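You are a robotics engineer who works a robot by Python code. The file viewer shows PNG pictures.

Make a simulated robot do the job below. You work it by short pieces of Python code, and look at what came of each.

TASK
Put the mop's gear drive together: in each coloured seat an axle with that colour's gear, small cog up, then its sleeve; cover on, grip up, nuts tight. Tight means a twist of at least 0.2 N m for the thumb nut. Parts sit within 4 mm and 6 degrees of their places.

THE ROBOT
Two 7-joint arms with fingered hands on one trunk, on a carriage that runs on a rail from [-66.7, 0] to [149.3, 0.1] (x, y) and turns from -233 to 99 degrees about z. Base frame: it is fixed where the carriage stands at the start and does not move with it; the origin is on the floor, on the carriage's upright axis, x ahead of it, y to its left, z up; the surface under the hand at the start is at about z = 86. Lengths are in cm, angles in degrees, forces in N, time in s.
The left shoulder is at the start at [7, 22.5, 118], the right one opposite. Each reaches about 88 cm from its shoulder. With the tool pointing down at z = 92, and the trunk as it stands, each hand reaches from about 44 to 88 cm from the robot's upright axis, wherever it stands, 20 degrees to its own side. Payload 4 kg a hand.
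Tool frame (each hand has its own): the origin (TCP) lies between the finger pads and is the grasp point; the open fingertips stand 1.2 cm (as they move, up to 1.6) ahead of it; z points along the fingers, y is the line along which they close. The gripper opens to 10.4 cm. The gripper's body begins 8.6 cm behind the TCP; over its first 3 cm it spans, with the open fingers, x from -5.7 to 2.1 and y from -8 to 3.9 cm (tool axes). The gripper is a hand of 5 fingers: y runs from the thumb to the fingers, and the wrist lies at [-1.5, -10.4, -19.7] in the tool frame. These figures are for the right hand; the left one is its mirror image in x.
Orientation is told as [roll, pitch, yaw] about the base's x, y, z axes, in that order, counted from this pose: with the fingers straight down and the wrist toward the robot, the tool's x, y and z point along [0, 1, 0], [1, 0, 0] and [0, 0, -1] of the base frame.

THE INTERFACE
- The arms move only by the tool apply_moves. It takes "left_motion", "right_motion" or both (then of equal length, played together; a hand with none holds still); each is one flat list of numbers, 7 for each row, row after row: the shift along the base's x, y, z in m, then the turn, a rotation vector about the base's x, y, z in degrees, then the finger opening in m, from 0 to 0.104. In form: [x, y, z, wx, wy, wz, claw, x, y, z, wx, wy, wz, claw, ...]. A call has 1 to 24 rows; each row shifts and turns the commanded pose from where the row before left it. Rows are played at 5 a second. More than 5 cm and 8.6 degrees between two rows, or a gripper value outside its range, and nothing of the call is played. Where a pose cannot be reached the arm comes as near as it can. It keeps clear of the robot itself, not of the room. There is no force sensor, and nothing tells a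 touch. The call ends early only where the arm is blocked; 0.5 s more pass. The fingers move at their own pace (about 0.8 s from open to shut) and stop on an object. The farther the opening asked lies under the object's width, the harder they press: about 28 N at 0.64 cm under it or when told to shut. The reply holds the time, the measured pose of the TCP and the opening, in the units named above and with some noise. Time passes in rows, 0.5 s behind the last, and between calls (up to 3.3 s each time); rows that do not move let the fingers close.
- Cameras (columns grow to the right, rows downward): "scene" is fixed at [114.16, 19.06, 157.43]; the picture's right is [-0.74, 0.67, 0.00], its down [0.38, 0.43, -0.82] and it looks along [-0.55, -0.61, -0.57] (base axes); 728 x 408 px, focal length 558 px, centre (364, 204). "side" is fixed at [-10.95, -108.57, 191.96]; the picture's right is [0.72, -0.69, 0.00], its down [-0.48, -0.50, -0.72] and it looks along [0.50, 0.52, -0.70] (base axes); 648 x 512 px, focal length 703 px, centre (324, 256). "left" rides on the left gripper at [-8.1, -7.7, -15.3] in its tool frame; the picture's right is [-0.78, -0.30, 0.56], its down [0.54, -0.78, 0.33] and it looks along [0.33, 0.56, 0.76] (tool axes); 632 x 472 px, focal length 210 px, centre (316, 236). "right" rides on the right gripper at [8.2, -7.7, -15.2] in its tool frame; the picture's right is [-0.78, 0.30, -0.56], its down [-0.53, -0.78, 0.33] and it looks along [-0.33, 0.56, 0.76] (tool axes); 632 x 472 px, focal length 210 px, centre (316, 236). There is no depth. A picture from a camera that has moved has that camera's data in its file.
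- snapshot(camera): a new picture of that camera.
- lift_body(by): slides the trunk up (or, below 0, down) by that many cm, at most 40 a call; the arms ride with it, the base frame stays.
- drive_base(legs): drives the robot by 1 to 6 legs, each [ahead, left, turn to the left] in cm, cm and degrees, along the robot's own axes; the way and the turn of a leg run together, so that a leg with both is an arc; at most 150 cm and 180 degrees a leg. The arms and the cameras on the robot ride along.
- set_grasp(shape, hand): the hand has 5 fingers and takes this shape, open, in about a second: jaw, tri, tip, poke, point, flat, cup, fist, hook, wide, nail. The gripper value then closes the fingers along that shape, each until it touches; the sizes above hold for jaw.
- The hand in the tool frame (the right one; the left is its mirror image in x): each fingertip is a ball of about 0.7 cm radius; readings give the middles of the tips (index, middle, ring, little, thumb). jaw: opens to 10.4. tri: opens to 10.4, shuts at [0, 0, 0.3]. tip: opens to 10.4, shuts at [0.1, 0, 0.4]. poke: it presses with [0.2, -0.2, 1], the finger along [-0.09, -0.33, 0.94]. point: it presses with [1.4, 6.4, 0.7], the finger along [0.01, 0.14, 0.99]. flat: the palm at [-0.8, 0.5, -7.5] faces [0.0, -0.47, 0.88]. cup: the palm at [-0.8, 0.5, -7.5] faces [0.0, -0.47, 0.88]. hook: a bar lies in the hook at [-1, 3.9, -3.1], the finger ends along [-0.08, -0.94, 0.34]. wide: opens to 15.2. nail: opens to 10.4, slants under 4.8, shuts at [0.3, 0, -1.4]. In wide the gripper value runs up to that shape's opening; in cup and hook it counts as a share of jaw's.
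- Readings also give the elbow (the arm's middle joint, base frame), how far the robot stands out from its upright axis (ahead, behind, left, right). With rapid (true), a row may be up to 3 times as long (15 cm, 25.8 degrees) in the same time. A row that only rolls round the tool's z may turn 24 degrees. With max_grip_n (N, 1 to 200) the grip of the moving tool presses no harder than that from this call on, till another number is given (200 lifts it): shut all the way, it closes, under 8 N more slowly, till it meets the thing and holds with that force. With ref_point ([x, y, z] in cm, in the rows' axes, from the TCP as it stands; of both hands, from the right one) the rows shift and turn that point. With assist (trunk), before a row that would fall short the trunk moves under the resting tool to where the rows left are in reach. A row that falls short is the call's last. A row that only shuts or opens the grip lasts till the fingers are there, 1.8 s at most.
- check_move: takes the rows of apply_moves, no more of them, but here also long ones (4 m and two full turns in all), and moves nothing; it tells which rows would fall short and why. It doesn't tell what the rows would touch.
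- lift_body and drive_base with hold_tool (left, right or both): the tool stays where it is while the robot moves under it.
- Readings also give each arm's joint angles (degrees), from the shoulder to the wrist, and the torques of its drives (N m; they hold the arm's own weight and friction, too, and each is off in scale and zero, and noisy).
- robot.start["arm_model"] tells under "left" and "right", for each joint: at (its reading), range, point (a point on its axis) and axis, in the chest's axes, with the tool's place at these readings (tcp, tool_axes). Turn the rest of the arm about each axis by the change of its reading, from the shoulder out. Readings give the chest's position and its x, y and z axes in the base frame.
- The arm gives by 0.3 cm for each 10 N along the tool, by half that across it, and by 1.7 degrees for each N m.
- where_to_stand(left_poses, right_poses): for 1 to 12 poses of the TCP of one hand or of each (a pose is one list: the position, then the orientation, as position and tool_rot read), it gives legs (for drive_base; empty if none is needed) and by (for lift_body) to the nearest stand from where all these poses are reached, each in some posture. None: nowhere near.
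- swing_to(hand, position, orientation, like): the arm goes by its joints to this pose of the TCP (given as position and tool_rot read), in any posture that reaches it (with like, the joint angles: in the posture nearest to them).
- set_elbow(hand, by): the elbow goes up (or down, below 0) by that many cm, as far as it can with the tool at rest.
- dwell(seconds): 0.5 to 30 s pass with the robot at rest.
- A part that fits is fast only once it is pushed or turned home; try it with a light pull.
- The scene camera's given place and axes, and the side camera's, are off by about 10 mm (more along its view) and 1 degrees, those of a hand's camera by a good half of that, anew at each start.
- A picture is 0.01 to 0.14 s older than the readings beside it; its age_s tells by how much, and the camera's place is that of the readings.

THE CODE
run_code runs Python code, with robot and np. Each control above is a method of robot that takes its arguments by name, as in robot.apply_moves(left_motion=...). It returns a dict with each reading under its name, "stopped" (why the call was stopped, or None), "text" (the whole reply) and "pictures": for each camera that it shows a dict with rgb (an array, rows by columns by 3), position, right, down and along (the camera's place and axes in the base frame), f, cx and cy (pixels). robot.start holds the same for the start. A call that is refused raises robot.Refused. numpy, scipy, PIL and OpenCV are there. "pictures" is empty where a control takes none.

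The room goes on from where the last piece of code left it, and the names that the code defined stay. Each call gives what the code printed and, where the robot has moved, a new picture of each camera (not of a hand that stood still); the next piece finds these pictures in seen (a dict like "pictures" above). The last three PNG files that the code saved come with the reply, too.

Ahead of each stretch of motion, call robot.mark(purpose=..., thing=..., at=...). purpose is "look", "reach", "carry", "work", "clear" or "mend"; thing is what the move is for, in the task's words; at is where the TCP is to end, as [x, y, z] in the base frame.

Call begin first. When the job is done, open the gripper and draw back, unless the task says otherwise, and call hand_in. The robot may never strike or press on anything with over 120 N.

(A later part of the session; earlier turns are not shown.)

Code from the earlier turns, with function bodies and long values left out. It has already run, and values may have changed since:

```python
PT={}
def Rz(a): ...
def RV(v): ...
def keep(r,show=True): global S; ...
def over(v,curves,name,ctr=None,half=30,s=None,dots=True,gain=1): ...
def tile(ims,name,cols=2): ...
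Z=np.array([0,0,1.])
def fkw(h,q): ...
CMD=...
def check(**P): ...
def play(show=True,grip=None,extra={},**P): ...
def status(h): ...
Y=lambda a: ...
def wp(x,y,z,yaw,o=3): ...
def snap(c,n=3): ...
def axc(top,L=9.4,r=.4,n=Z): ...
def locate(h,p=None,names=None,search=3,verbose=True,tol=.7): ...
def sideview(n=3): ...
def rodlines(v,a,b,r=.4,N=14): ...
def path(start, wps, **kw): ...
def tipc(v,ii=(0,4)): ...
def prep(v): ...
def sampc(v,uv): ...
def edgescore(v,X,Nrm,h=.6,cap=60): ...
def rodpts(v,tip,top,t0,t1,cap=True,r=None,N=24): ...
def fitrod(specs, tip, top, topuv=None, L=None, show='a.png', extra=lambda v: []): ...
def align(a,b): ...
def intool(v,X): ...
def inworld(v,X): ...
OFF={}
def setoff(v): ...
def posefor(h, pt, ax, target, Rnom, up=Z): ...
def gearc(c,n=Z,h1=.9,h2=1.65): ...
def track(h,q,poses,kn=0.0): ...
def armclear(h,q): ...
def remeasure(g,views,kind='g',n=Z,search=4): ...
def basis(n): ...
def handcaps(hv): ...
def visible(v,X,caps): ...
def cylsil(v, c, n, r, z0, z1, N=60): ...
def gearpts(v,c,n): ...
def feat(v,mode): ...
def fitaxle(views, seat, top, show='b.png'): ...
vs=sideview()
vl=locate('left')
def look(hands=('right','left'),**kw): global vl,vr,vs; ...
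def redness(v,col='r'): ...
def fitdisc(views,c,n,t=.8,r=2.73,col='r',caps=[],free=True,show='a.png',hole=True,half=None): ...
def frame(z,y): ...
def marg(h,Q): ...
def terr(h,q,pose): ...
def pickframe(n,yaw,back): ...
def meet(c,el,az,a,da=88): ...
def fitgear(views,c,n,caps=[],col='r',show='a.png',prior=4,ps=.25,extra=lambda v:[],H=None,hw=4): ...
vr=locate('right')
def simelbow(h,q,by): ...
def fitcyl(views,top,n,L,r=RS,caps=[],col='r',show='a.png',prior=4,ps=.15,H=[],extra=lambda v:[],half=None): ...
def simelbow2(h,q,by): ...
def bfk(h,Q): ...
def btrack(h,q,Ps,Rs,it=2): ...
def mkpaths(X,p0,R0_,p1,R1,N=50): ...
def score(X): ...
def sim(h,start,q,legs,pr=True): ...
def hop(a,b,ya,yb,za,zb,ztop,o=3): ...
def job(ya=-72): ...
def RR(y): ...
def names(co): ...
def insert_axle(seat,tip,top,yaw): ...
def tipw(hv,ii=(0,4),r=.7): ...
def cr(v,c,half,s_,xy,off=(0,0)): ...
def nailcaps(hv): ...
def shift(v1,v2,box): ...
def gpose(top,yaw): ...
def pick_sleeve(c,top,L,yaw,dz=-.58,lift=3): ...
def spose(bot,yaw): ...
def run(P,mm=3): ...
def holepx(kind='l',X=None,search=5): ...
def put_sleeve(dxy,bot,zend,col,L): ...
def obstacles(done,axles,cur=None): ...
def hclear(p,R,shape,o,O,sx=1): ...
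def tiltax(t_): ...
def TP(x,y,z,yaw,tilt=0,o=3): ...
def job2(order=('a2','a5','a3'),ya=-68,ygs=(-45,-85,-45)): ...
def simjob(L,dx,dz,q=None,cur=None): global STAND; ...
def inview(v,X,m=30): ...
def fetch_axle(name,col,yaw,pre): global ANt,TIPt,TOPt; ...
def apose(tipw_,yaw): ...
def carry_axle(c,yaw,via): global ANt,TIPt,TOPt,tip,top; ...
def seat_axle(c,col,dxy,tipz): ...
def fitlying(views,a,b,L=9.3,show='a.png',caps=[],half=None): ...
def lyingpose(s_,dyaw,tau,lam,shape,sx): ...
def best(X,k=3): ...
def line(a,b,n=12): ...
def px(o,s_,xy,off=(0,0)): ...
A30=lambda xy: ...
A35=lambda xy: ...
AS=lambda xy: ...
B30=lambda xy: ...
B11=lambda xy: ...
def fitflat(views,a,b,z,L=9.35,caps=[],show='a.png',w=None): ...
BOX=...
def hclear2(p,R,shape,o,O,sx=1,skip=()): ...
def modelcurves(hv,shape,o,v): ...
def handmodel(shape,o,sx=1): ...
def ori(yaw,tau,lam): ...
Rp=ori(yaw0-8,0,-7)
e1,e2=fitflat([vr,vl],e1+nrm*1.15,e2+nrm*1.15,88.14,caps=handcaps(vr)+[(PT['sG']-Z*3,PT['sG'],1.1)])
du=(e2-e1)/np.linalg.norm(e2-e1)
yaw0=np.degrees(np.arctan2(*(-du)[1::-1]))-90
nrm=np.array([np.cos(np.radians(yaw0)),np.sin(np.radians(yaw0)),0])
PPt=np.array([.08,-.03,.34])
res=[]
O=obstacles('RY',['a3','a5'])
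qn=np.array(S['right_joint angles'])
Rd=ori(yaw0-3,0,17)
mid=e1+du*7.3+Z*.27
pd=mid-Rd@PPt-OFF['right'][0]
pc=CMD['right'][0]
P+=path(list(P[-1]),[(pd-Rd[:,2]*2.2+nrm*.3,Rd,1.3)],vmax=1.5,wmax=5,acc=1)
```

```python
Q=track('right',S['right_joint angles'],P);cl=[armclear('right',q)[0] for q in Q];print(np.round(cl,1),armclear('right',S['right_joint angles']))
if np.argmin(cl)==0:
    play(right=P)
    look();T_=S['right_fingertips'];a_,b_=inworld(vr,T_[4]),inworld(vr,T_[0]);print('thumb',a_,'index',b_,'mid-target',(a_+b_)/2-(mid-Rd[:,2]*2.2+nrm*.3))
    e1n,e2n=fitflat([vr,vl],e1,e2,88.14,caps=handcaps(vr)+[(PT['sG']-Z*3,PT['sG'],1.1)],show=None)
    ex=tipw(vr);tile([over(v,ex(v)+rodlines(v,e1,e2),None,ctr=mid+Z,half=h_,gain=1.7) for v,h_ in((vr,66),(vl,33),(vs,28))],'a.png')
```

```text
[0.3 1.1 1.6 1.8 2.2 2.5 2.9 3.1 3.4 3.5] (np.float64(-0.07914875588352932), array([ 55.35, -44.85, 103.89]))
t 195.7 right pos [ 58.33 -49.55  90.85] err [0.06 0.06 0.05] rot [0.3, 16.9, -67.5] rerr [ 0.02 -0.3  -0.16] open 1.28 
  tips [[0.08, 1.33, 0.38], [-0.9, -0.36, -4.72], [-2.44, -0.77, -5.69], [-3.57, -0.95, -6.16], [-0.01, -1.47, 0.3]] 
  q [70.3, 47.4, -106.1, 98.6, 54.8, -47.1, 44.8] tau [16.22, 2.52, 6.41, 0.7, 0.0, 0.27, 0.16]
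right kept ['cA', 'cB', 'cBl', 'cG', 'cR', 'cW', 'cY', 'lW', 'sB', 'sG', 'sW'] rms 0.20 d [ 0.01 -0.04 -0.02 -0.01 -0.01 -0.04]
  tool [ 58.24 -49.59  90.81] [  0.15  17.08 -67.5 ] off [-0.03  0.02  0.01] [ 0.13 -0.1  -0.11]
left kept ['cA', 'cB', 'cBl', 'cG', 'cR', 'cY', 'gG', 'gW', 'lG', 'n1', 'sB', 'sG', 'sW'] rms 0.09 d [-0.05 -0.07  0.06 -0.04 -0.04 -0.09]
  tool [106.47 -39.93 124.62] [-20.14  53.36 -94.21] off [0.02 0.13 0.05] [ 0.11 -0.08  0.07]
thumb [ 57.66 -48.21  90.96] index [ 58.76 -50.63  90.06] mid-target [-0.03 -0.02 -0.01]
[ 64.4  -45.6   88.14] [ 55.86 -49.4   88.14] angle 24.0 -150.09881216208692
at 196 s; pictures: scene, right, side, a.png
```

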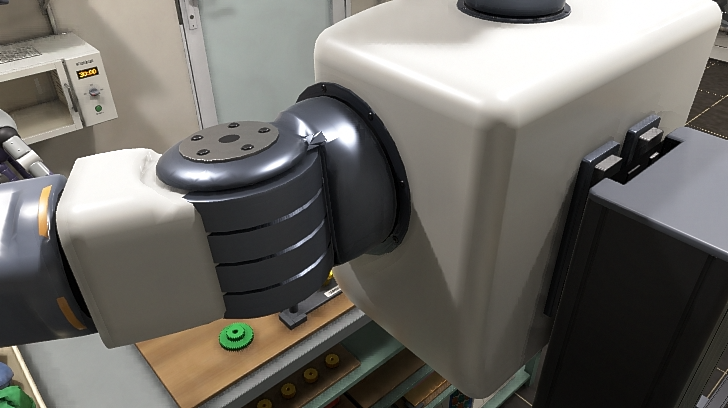

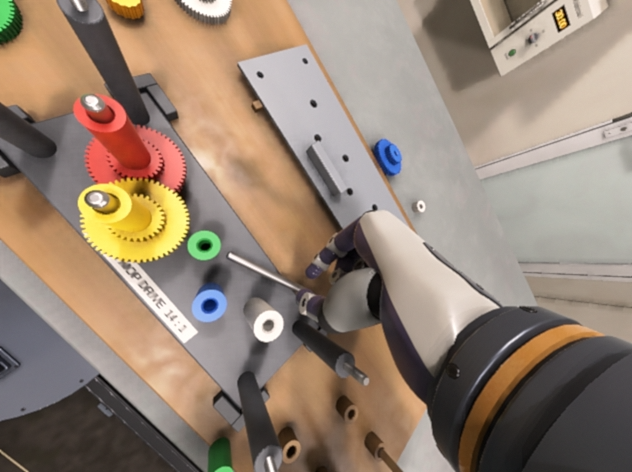

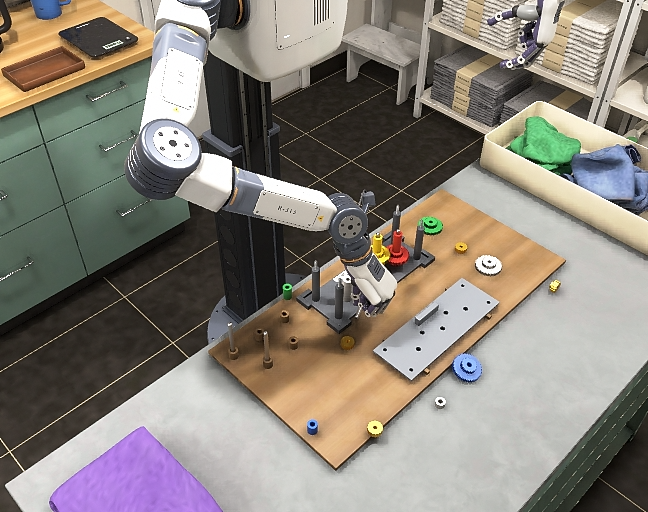

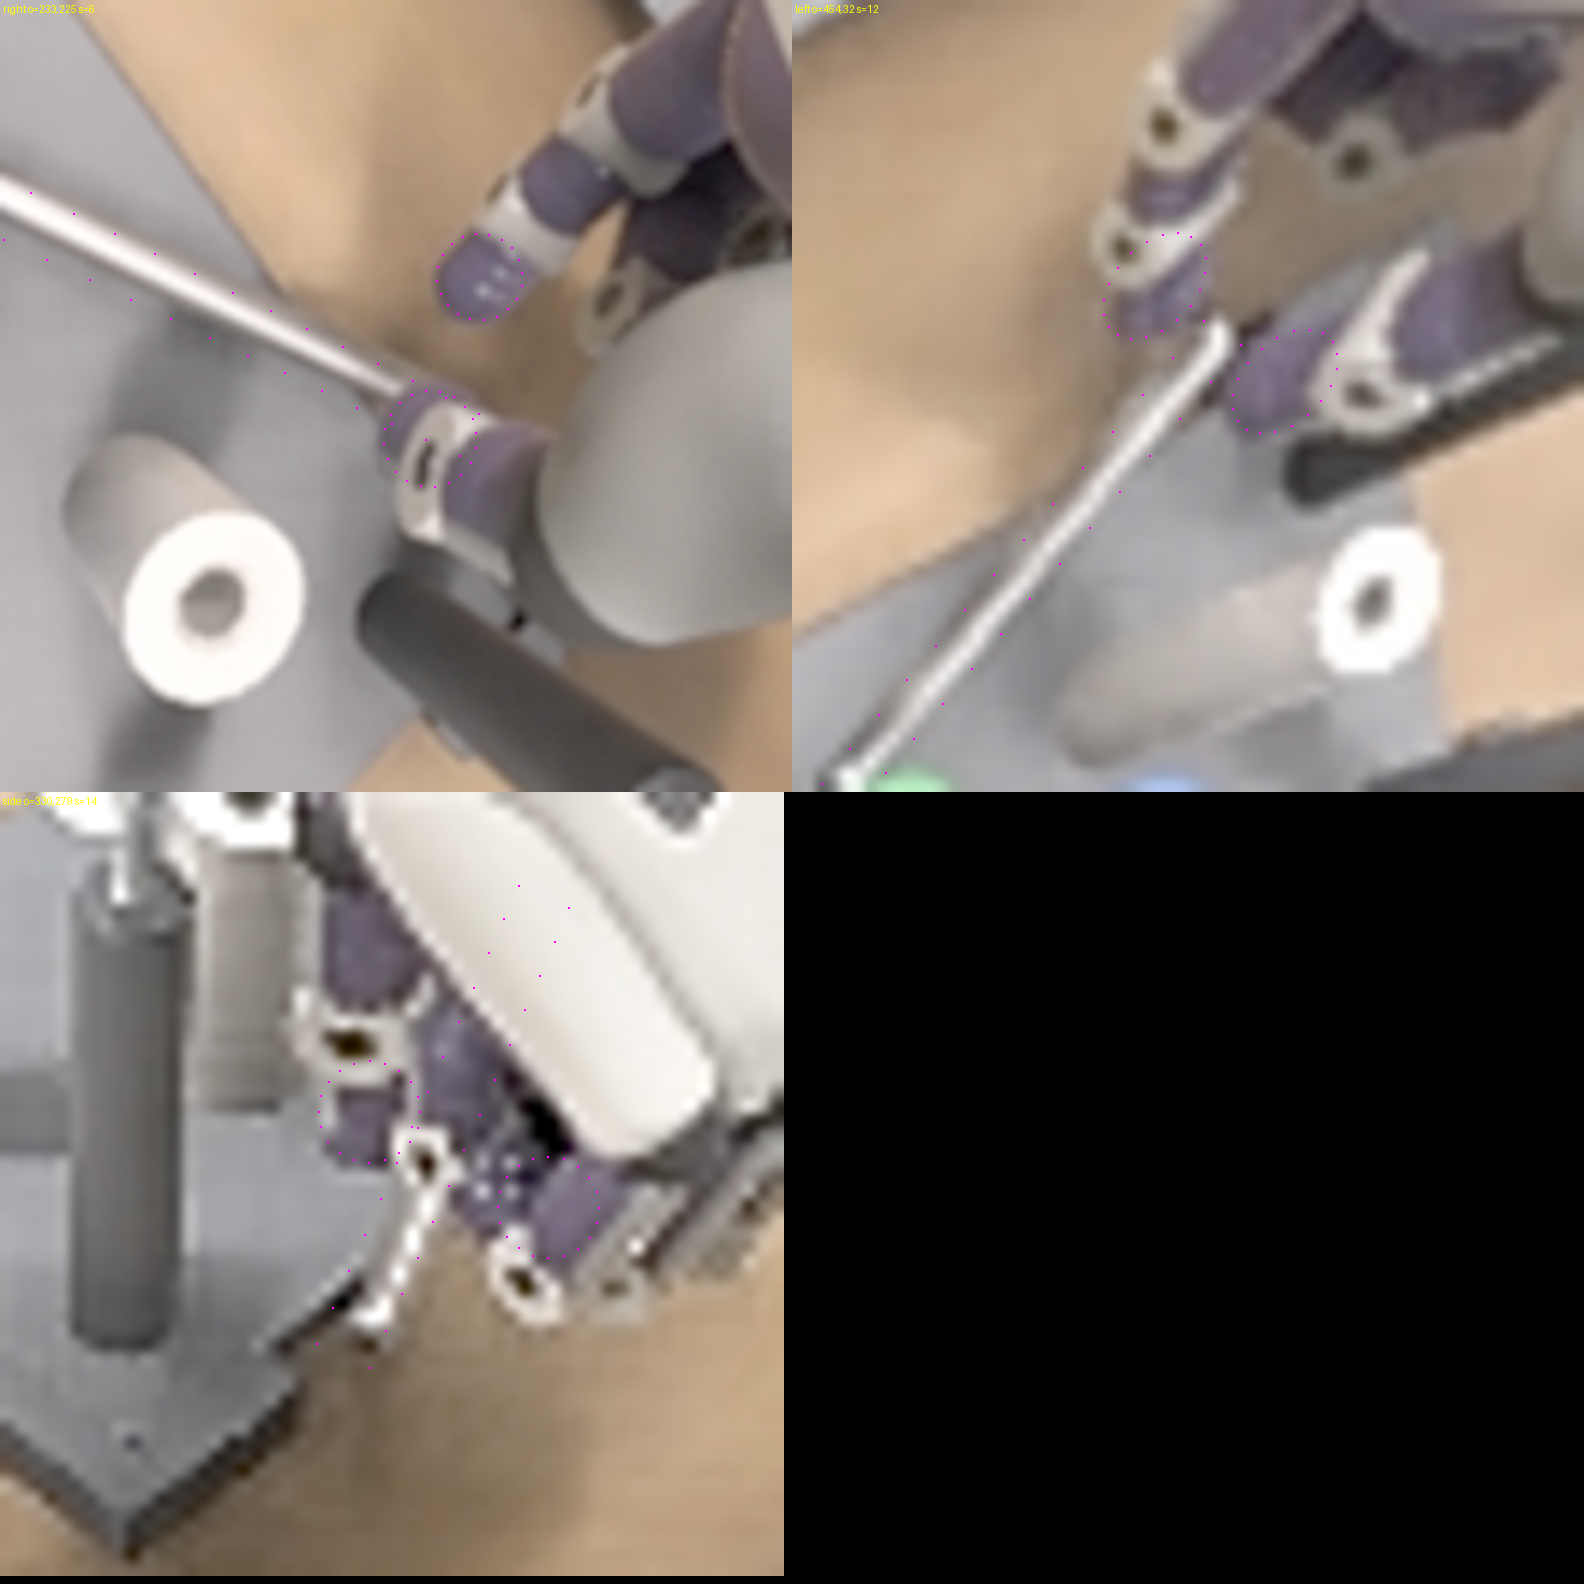

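```python
e1,e2=e1n+[.04,0,0],e2n+[.1,0,0];du=(e2-e1)/np.linalg.norm(e2-e1);yaw0=np.degrees(np.arctan2(*(-du)[1::-1]))-90;nrm=np.array([np.cos(np.radians(yaw0)),np.sin(np.radians(yaw0)),0])
setoff(vr);mid=e1+du*7.25+Z*.24+nrm*.07
pd=mid-Rd@PPt-OFF['right'][0]
P=path(CMD['right'],[(pd-Rd[:,2]*1.3,Rd,None),(pd,Rd,None)],vmax=.6,acc=.6,rnd=.4)
play(right=P);look();T_=S['right_fingertips'];a_,b_=inworld(vr,T_[4]),inworld(vr,T_[0]);print('thumb',a_,'index',b_,'mid-target',(a_+b_)/2-mid)
e1n,e2n=fitflat([vr,vl],e1,e2,88.14,caps=handcaps(vr)+[(PT['sG']-Z*3,PT['sG'],1.1)],show=None)
ex=tipw(vr);tile([over(v,ex(v)+rodlines(v,e1n,e2n),None,ctr=mid+Z*.5,half=h_,gain=1.7) for v,h_ in((vr,50),(vl,28),(vs,22))],'a.png')
```

```text
t 197.1 right pos [ 57.83 -48.74  88.71] err [-0.03  0.05  0.03] rot [0.3, 16.9, -67.5] rerr [ 0.02 -0.3  -0.16] open 1.29 
  tips [[0.08, 1.33, 0.38], [-0.9, -0.36, -4.72], [-2.51, -0.7, -5.51], [-3.71, -0.85, -6.12], [-0.01, -1.47, 0.3]] 
  q [67.7, 47.4, -106.3, 97.6, 52.0, -45.2, 45.9] tau [14.9, 3.33, 4.95, 0.68, 0.21, 0.33, 0.07]
right kept ['cA', 'cB', 'cBl', 'cC', 'cG', 'cR', 'cW', 'lW', 'sB', 'sG', 'sW'] rms 0.12 d [ 0.03  0.04 -0.13  0.11 -0.09  0.08]
  tool [ 57.85 -48.81  88.77] [  0.14  16.98 -67.51] off [-0.   -0.01  0.08] [ 0.03 -0.13 -0.13]
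left kept ['cA', 'cB', 'cBl', 'cG', 'cR', 'cY', 'gG', 'gW', 'lG', 'n1', 'sB', 'sG', 'sW'] rms 0.10 d [-0.08 -0.09  0.05 -0.04 -0.03 -0.06]
  tool [106.5  -39.96 124.63] [-20.16  53.36 -94.25] off [0.05 0.1  0.06] [ 0.11 -0.07  0.05]
thumb [ 57.27 -47.43  88.91] index [ 58.37 -49.85  88.01] mid-target [-0.03 -0.02  0.08]
[ 64.7  -45.54  88.14] [ 56.1  -49.21  88.14] angle 23.1 -166.23758341693042
at 197 s; pictures: scene, right, side, a.png
```

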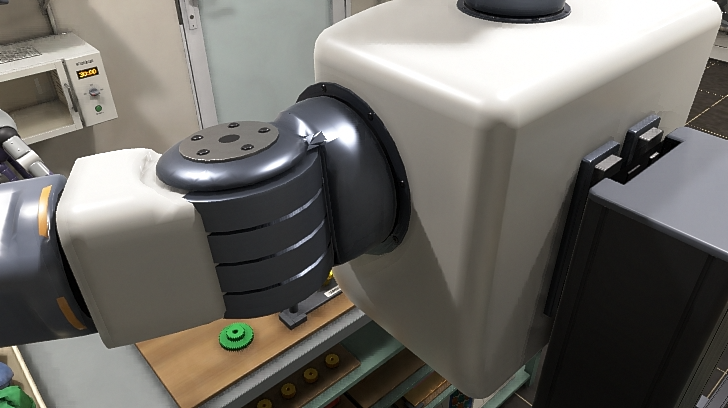

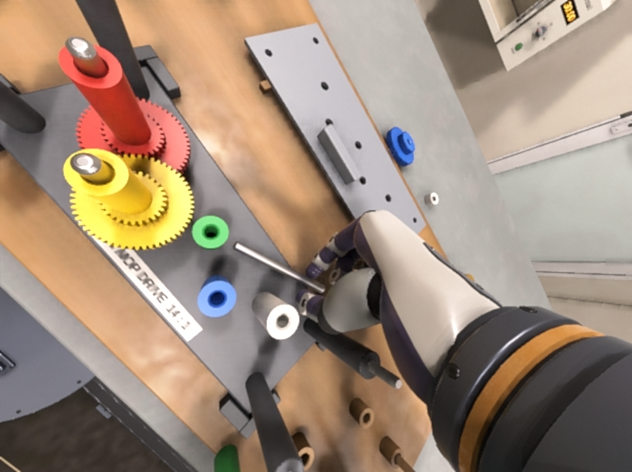

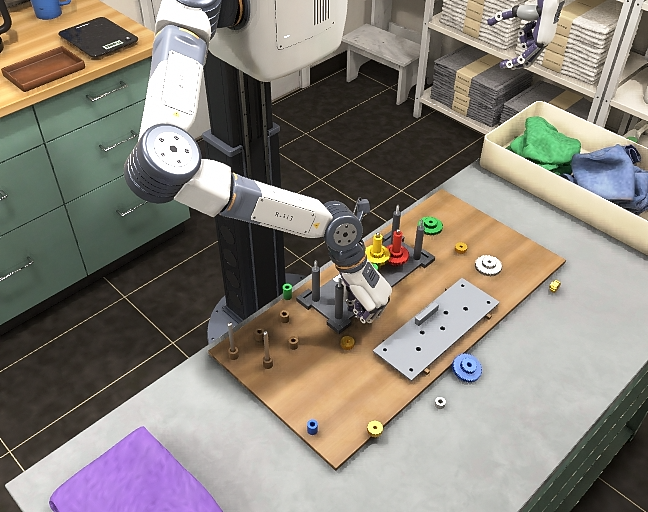

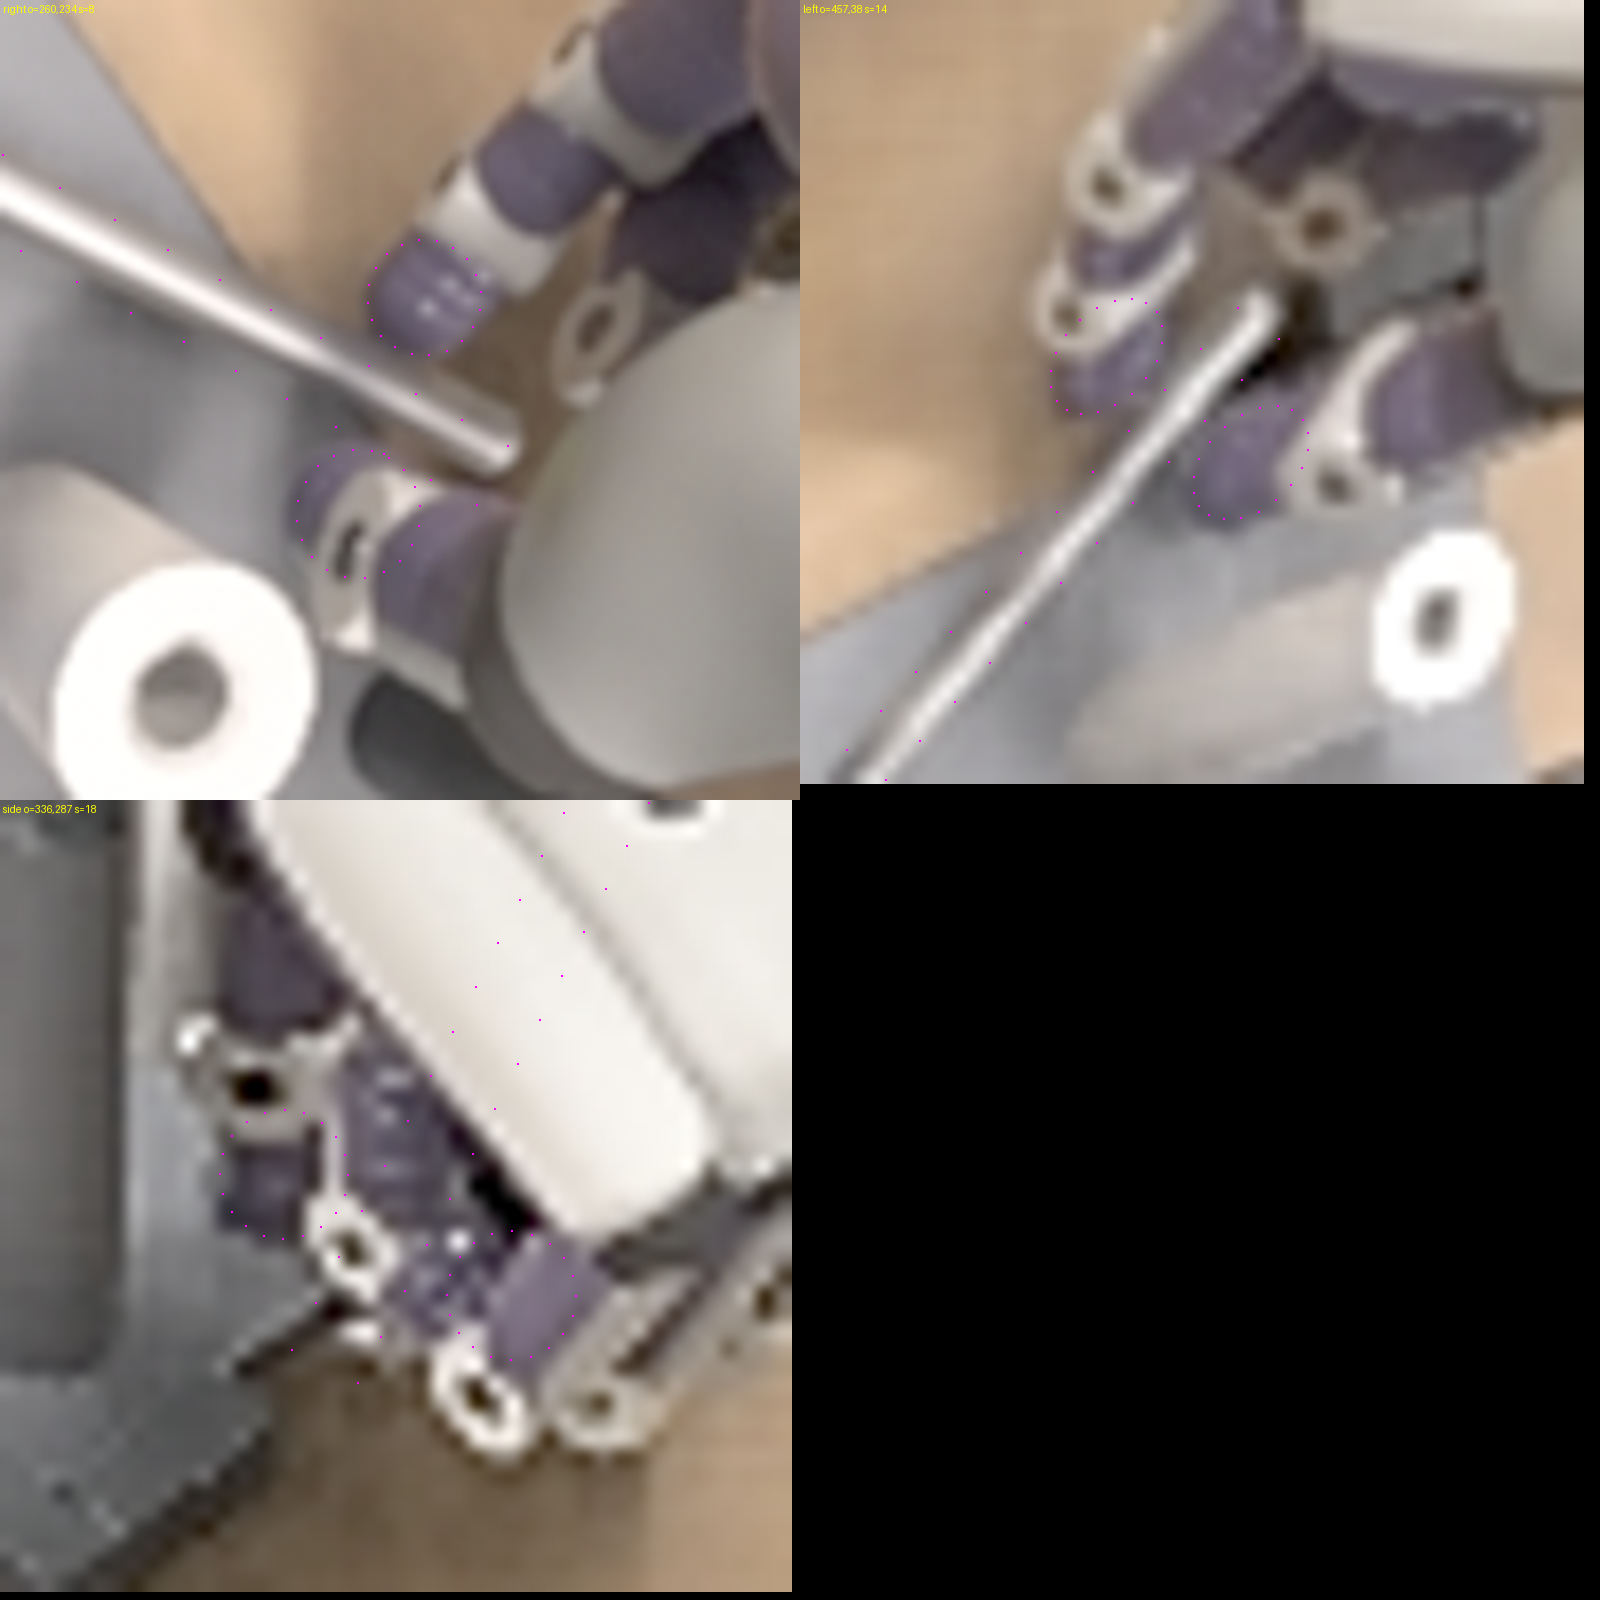

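```python
pc=CMD['right'][0];q1_=pc+nrm*.06-Z*.09;q2_=pc+nrm*.12-Z*.2
play(right=[(q1_,Rd,.95),(q1_,Rd,.95),(q2_,Rd,.6),(q2_,Rd,.6),(q2_,Rd,0)],grip=4)
look();T_=S['right_fingertips'];a_,b_=inworld(vr,T_[4]),inworld(vr,T_[0]);print('thumb',a_,'index',b_,'mid',(a_+b_)/2)
ex=tipw(vr);tile([over(v,ex(v)+rodlines(v,e1,e2),None,ctr=mid+Z*.5-du*2,half=h_,gain=1.7) for v,h_ in((vr,66),(vl,36))],'a.png')
```

```text
t 198.5 right pos [ 57.99 -48.84  88.64] err [0.08 0.06 0.16] rot [0.4, 17.0, -67.5] rerr [ 0.15 -0.35 -0.19] open 0.95 
  tips [[0.1, 0.86, 0.31], [-0.8, -0.32, -5.52], [-2.58, -0.6, -6.18], [-3.7, -0.68, -6.84], [-0.02, -1.08, 0.25]] 
  q [67.6, 47.1, -106.3, 97.2, 52.2, -45.1, 45.7] tau [15.21, 2.29, 4.66, 0.46, 0.1, 0.19, -0.01]
right kept ['cA', 'cB', 'cBl', 'cC', 'cG', 'cR', 'cW', 'lW', 'sB', 'sG', 'sW'] rms 0.15 d [ 0.    0.01 -0.09 -0.08 -0.03  0.02]
  tool [ 57.93 -48.84  88.66] [  0.24  17.05 -67.51] off [0.02 0.06 0.17] [ 0.14 -0.19 -0.15]
left kept ['cA', 'cB', 'cBl', 'cG', 'cR', 'cY', 'gG', 'gW', 'lG', 'n1', 'sB', 'sG', 'sW'] rms 0.12 d [-0.05 -0.07  0.04 -0.05 -0.04 -0.08]
  tool [106.49 -39.89 124.64] [-20.14  53.34 -94.22] off [0.05 0.17 0.07] [ 0.09 -0.08  0.07]
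thumb [ 57.49 -47.83  88.73] index [ 58.3  -49.48  88.11] mid [ 57.9  -48.65  88.42]
at 199 s; pictures: scene, right, side, a.png
```

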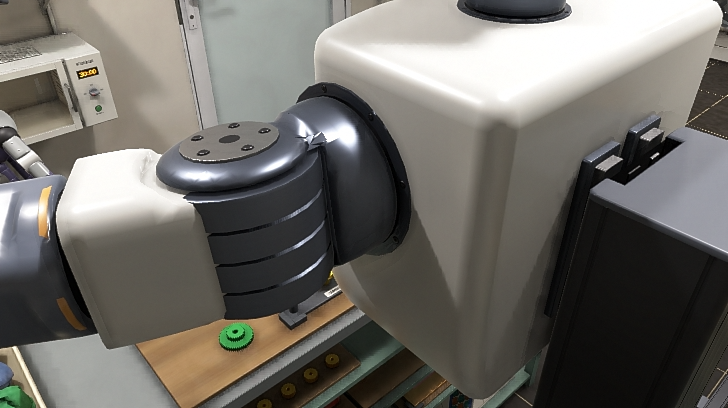

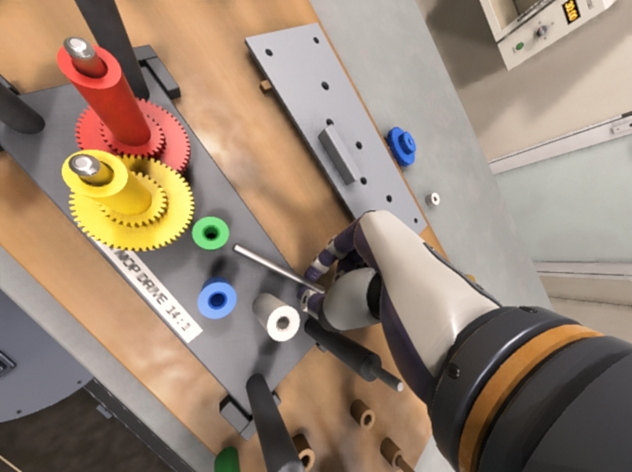

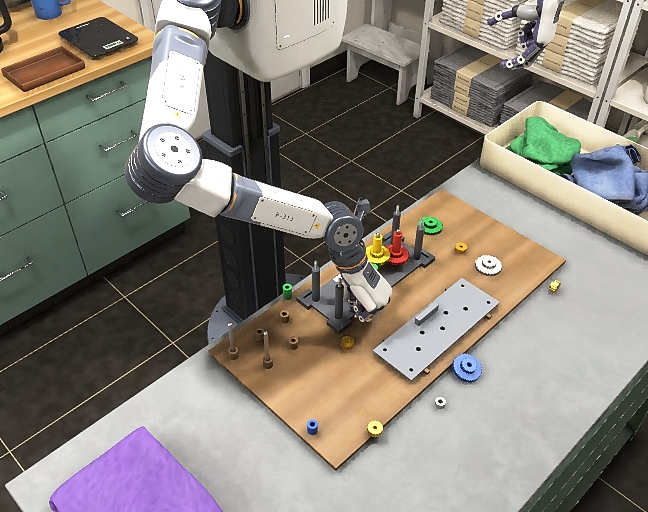

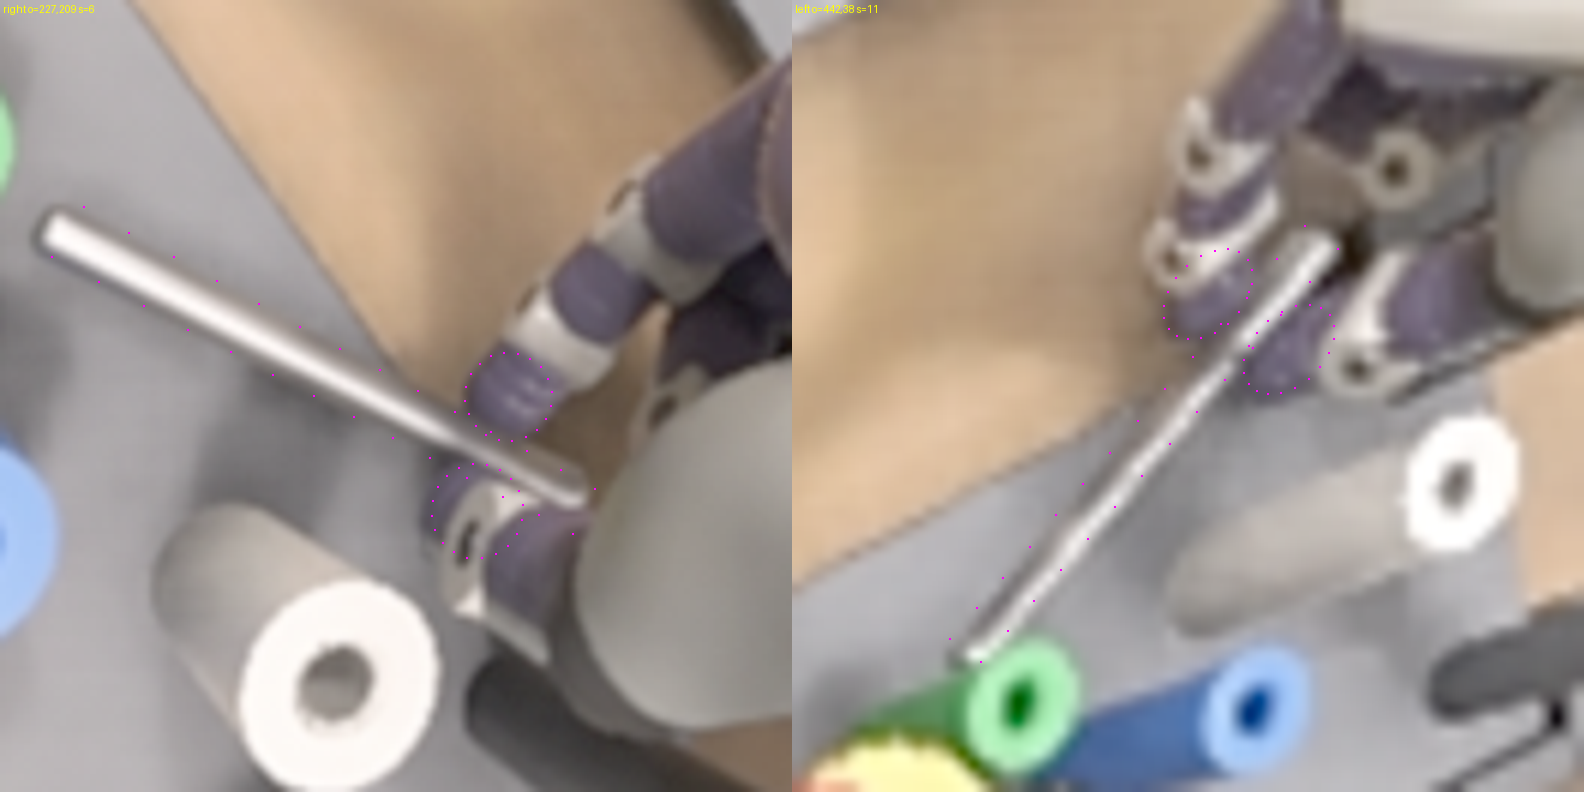

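```python
e1=np.array([64.62,-45.5,88.14]);e2=e1+np.array([-np.cos(np.radians(24.5)),-np.sin(np.radians(24.5)),0])*9.35;du=(e2-e1)/9.35;com=(e1+e2)/2
al=52;com2=np.array([61.4,-47.65,88.14]);du2=-np.array([np.cos(np.radians(al)),np.sin(np.radians(al)),0])
for tau in(20,30,35,40,45):
    print(tau,[hclear2(com2+du2*3.6-ori(al-90+dy,tau,0)@PPt,ori(al-90+dy,tau,0),'tip',1.5,O,1,skip=(0,1,2,18,19,20))[:2] for dy in(-8,0,8)])
pc,Rc=CMD['right'][:2];P=[]
for u in np.linspace(0,1,11)[1:]:
    w_=u*u*(3-2*u)*.5+u*.5;Rz_=RV(Z*(al-24.5)*w_)
    P.append((com+(com2-com)*w_+Rz_@(pc-com)+Z*min(.16,u*1.6),Rz_@Rc,0))
print([hclear2(p+Z*.1,R,'tip',.9,O,1,skip=(0,1,2,18,19,20))[:2] for p,R,_ in P]);print(P[-1][0]-pc)
Q=track('right',S['right_joint angles'],P);print(Q[-1].round(),marg('right',Q),[round(armclear('right',q)[0],1) for q in Q[::3]])
```

```text
20 [(0.6, 'pFR'), (0.88, 'board'), (0.88, 'board')]
30 [(0.63, 'cover'), (0.51, 'cover'), (0.47, 'cover')]
35 [(0.13, 'cover'), (-0.03, 'cover'), (-0.08, 'cover')]
40 [(-0.29, 'cover'), (-0.55, 'cover'), (-0.62, 'cover')]
45 [(-0.67, 'batten'), (-0.77, 'cover'), (-0.99, 'cover')]
[(0.62, 'board'), (0.62, 'board'), (0.62, 'board'), (0.62, 'board'), (0.62, 'board'), (0.62, 'board'), (0.62, 'board'), (0.62, 'board'), (0.62, 'board'), (0.62, 'board')]
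[ 1.99 -1.18  0.16]
[  72.   42. -111.   91.   70.  -38.    8.] 35.61714678697277 [np.float64(1.2), np.float64(1.5), np.float64(1.9), np.float64(2.2)]
at 199 s; pictures: none, as the robot has not moved
```

```python
PD=P;Rstart=Rc;v0_=vr
play(right=PD[:5]);look();T_=S['right_fingertips'];a_,b_=inworld(vr,T_[4]),inworld(vr,T_[0]);print('thumb',a_,'index',b_,'mid',(a_+b_)/2)
x1,x2=inworld(vr,intool(v0_,e1)),inworld(vr,intool(v0_,e2));x1[2]=x2[2]=88.14;print(x1,x2)
ex=tipw(vr);tile([over(v,ex(v)+rodlines(v,x1,x2),None,ctr=(x1+x2)/2,half=h_,gain=1.7) for v,h_ in((vr,66),(vl,36))],'a.png')
```

```text
t 199.9 right pos [ 58.83 -49.63  88.72] err [-0.01 -0.08  0.08] rot [0.0, 17.2, -54.0] rerr [ 0.16  0.12 -0.32] open 0.86 
  tips [[0.1, 0.86, 0.31], [-0.8, -0.32, -5.52], [-2.58, -0.6, -6.18], [-3.7, -0.68, -6.84], [-0.02, -1.08, 0.25]] 
  q [70.7, 44.8, -109.6, 94.4, 60.2, -40.8, 28.7] tau [16.37, 2.04, 6.11, 1.17, 0.03, 0.23, 0.16]
right kept ['cA', 'cB', 'cG', 'cR', 'lW', 'n2', 'sB', 'sG', 'sW'] rms 0.10 d [-0.09 -0.04 -0.03  0.04 -0.    0.01]
  tool [ 58.84 -49.51  88.73] [ -0.21  17.22 -53.99] off [0.   0.04 0.09] [ 0.06  0.29 -0.26]
left kept ['cA', 'cB', 'cBl', 'cG', 'cR', 'cY', 'gG', 'gW', 'lG', 'n1', 'sB', 'sG', 'sW'] rms 0.11 d [-0.1  -0.07  0.02 -0.05 -0.04 -0.05]
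  tool [106.52 -39.99 124.64] [-20.15  53.39 -94.26] off [0.08 0.08 0.07] [ 0.13 -0.08  0.04]
thumb [ 58.18 -48.63  88.81] index [ 59.35 -50.04  88.18] mid [ 58.77 -49.34  88.5 ]
[ 64.55 -44.69  88.14] [ 57.2  -50.46  88.14]
at 200 s; pictures: scene, right, side, a.png
```

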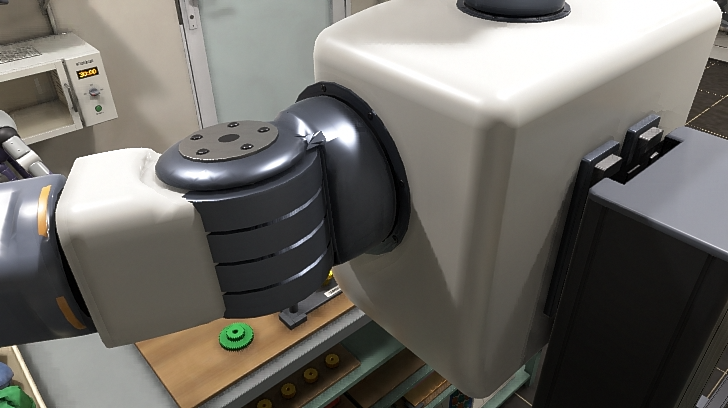

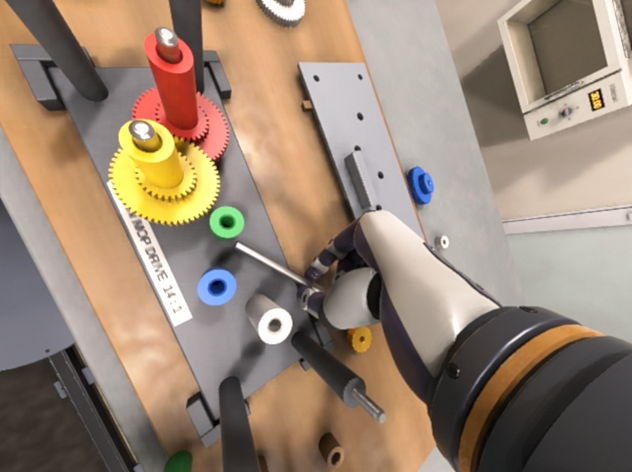

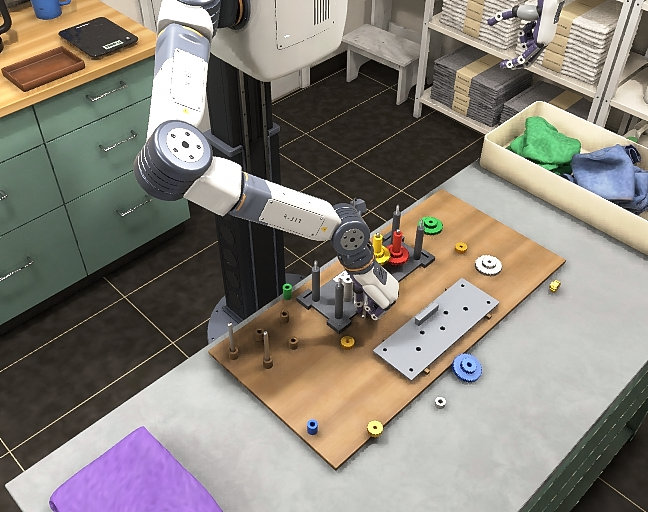

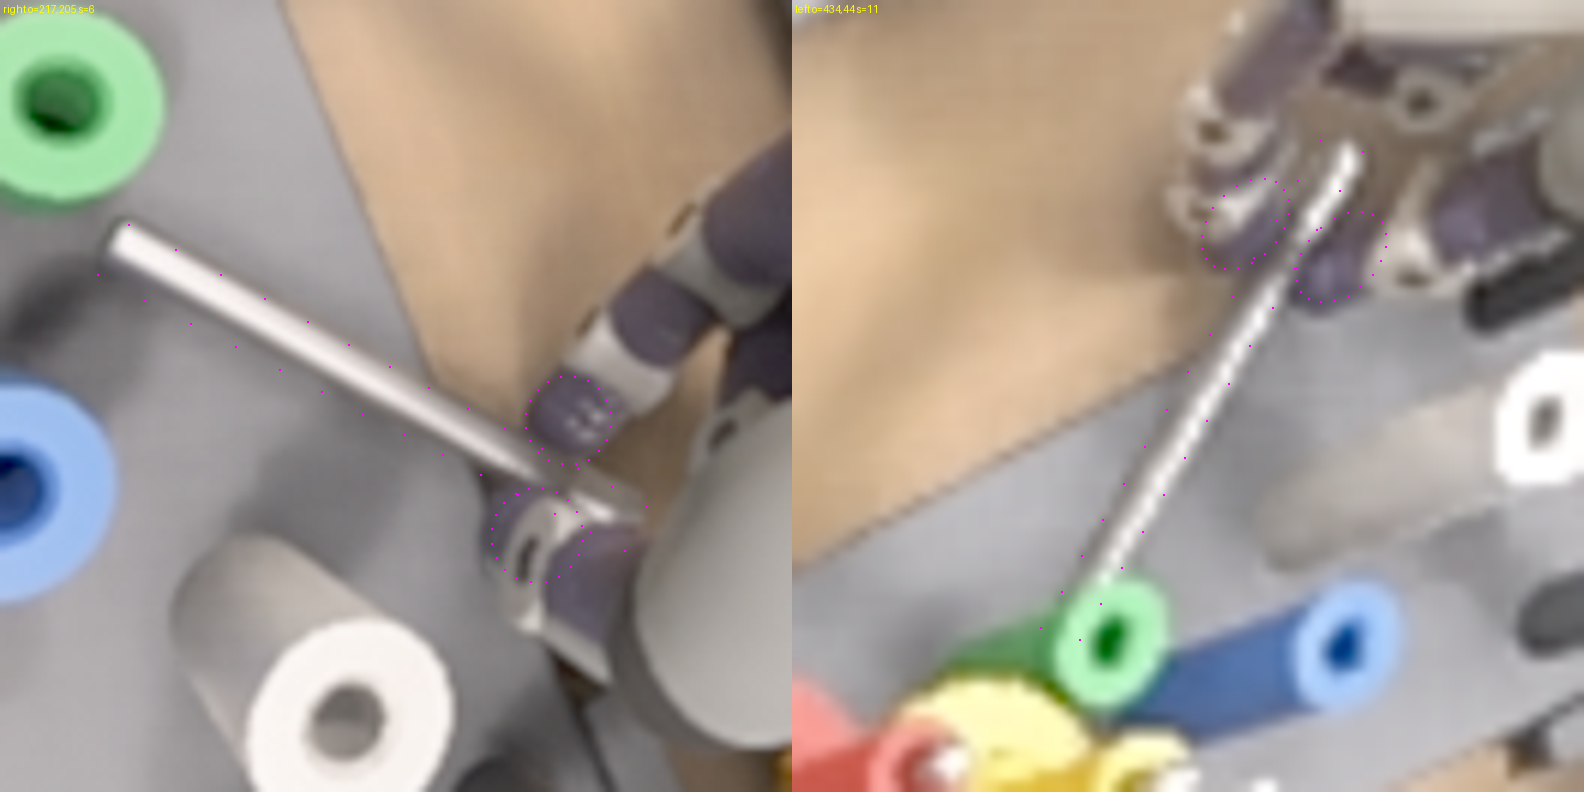

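```python
PD2=[(p+[0,.05*k,-.03*k/4],R,o) for k,(p,R,o) in enumerate(PD[5:])]
play(right=PD2,show=False);va=locate('right')
x1,x2=inworld(va,intool(v0_,e1)),inworld(va,intool(v0_,e2));x1[2]=x2[2]=88.14;print(x1,x2,(x1+x2)/2)
if (x1+x2)[1]/2>-47.85:
    play(right=[(CMD['right'][0],CMD['right'][1],1.7)])
look();T_=S['right_fingertips'];a_,b_=inworld(vr,T_[4]),inworld(vr,T_[0]);print('thumb',a_,'index',b_,'mid',(a_+b_)/2)
ex=tipw(vr);tile([over(v,ex(v)+rodlines(v,x1,x2),None,ctr=(x1+x2)/2,half=h_,gain=1.7) for v,h_ in((vr,66),(vl,36),(vs,28))],'a.png')
```

```text
right kept ['cA', 'cB', 'cG', 'cR', 'gW', 'n2', 'sB', 'sG', 'sW'] rms 0.17 d [-0.13  0.   -0.09  0.13  0.04  0.05]
  tool [ 59.91 -49.86  88.6 ] [  0.32  17.13 -39.81] off [ 0.02  0.02 -0.01] [ 0.32 -0.09  0.03]
[ 64.28 -43.8   88.14] [ 58.55 -51.18  88.14] [ 61.42 -47.49  88.14]
t 202.5 right pos [ 59.91 -49.78  88.61] err [ 0.02  0.11 -0.  ] rot [0.4, 17.1, -39.9] rerr [ 0.36 -0.17 -0.09] open 1.75 
  tips [[0.13, 1.21, 0.24], [-0.8, -0.32, -5.52], [-2.58, -0.6, -6.18], [-3.7, -0.68, -6.84], [-0.05, -1.37, 0.13]] 
  q [73.1, 42.2, -112.5, 91.1, 71.4, -37.3, 8.5] tau [16.95, 1.64, 5.76, 0.42, 0.19, 0.38, 0.1]
right kept ['cA', 'cB', 'cG', 'cR', 'gW', 'n2', 'sB', 'sG', 'sW'] rms 0.21 d [-0.13  0.01 -0.09  0.14  0.04  0.06]
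  tool [ 59.88 -49.87  88.63] [  0.31  17.11 -39.93] off [-0.02  0.01  0.01] [ 0.3  -0.1  -0.09]
left kept ['cA', 'cB', 'cBl', 'cG', 'cR', 'cY', 'gG', 'gW', 'lG', 'n1', 'sB', 'sG', 'sW'] rms 0.10 d [-0.07 -0.07  0.02 -0.05 -0.05 -0.05]
  tool [106.5  -39.94 124.66] [-20.13  53.36 -94.24] off [0.06 0.12 0.09] [ 0.11 -0.09  0.04]
thumb [ 58.81 -49.05  88.9 ] index [ 60.79 -50.47  88.04] mid [ 59.8  -49.76  88.47]
at 203 s; pictures: scene, right, side, a.png
```

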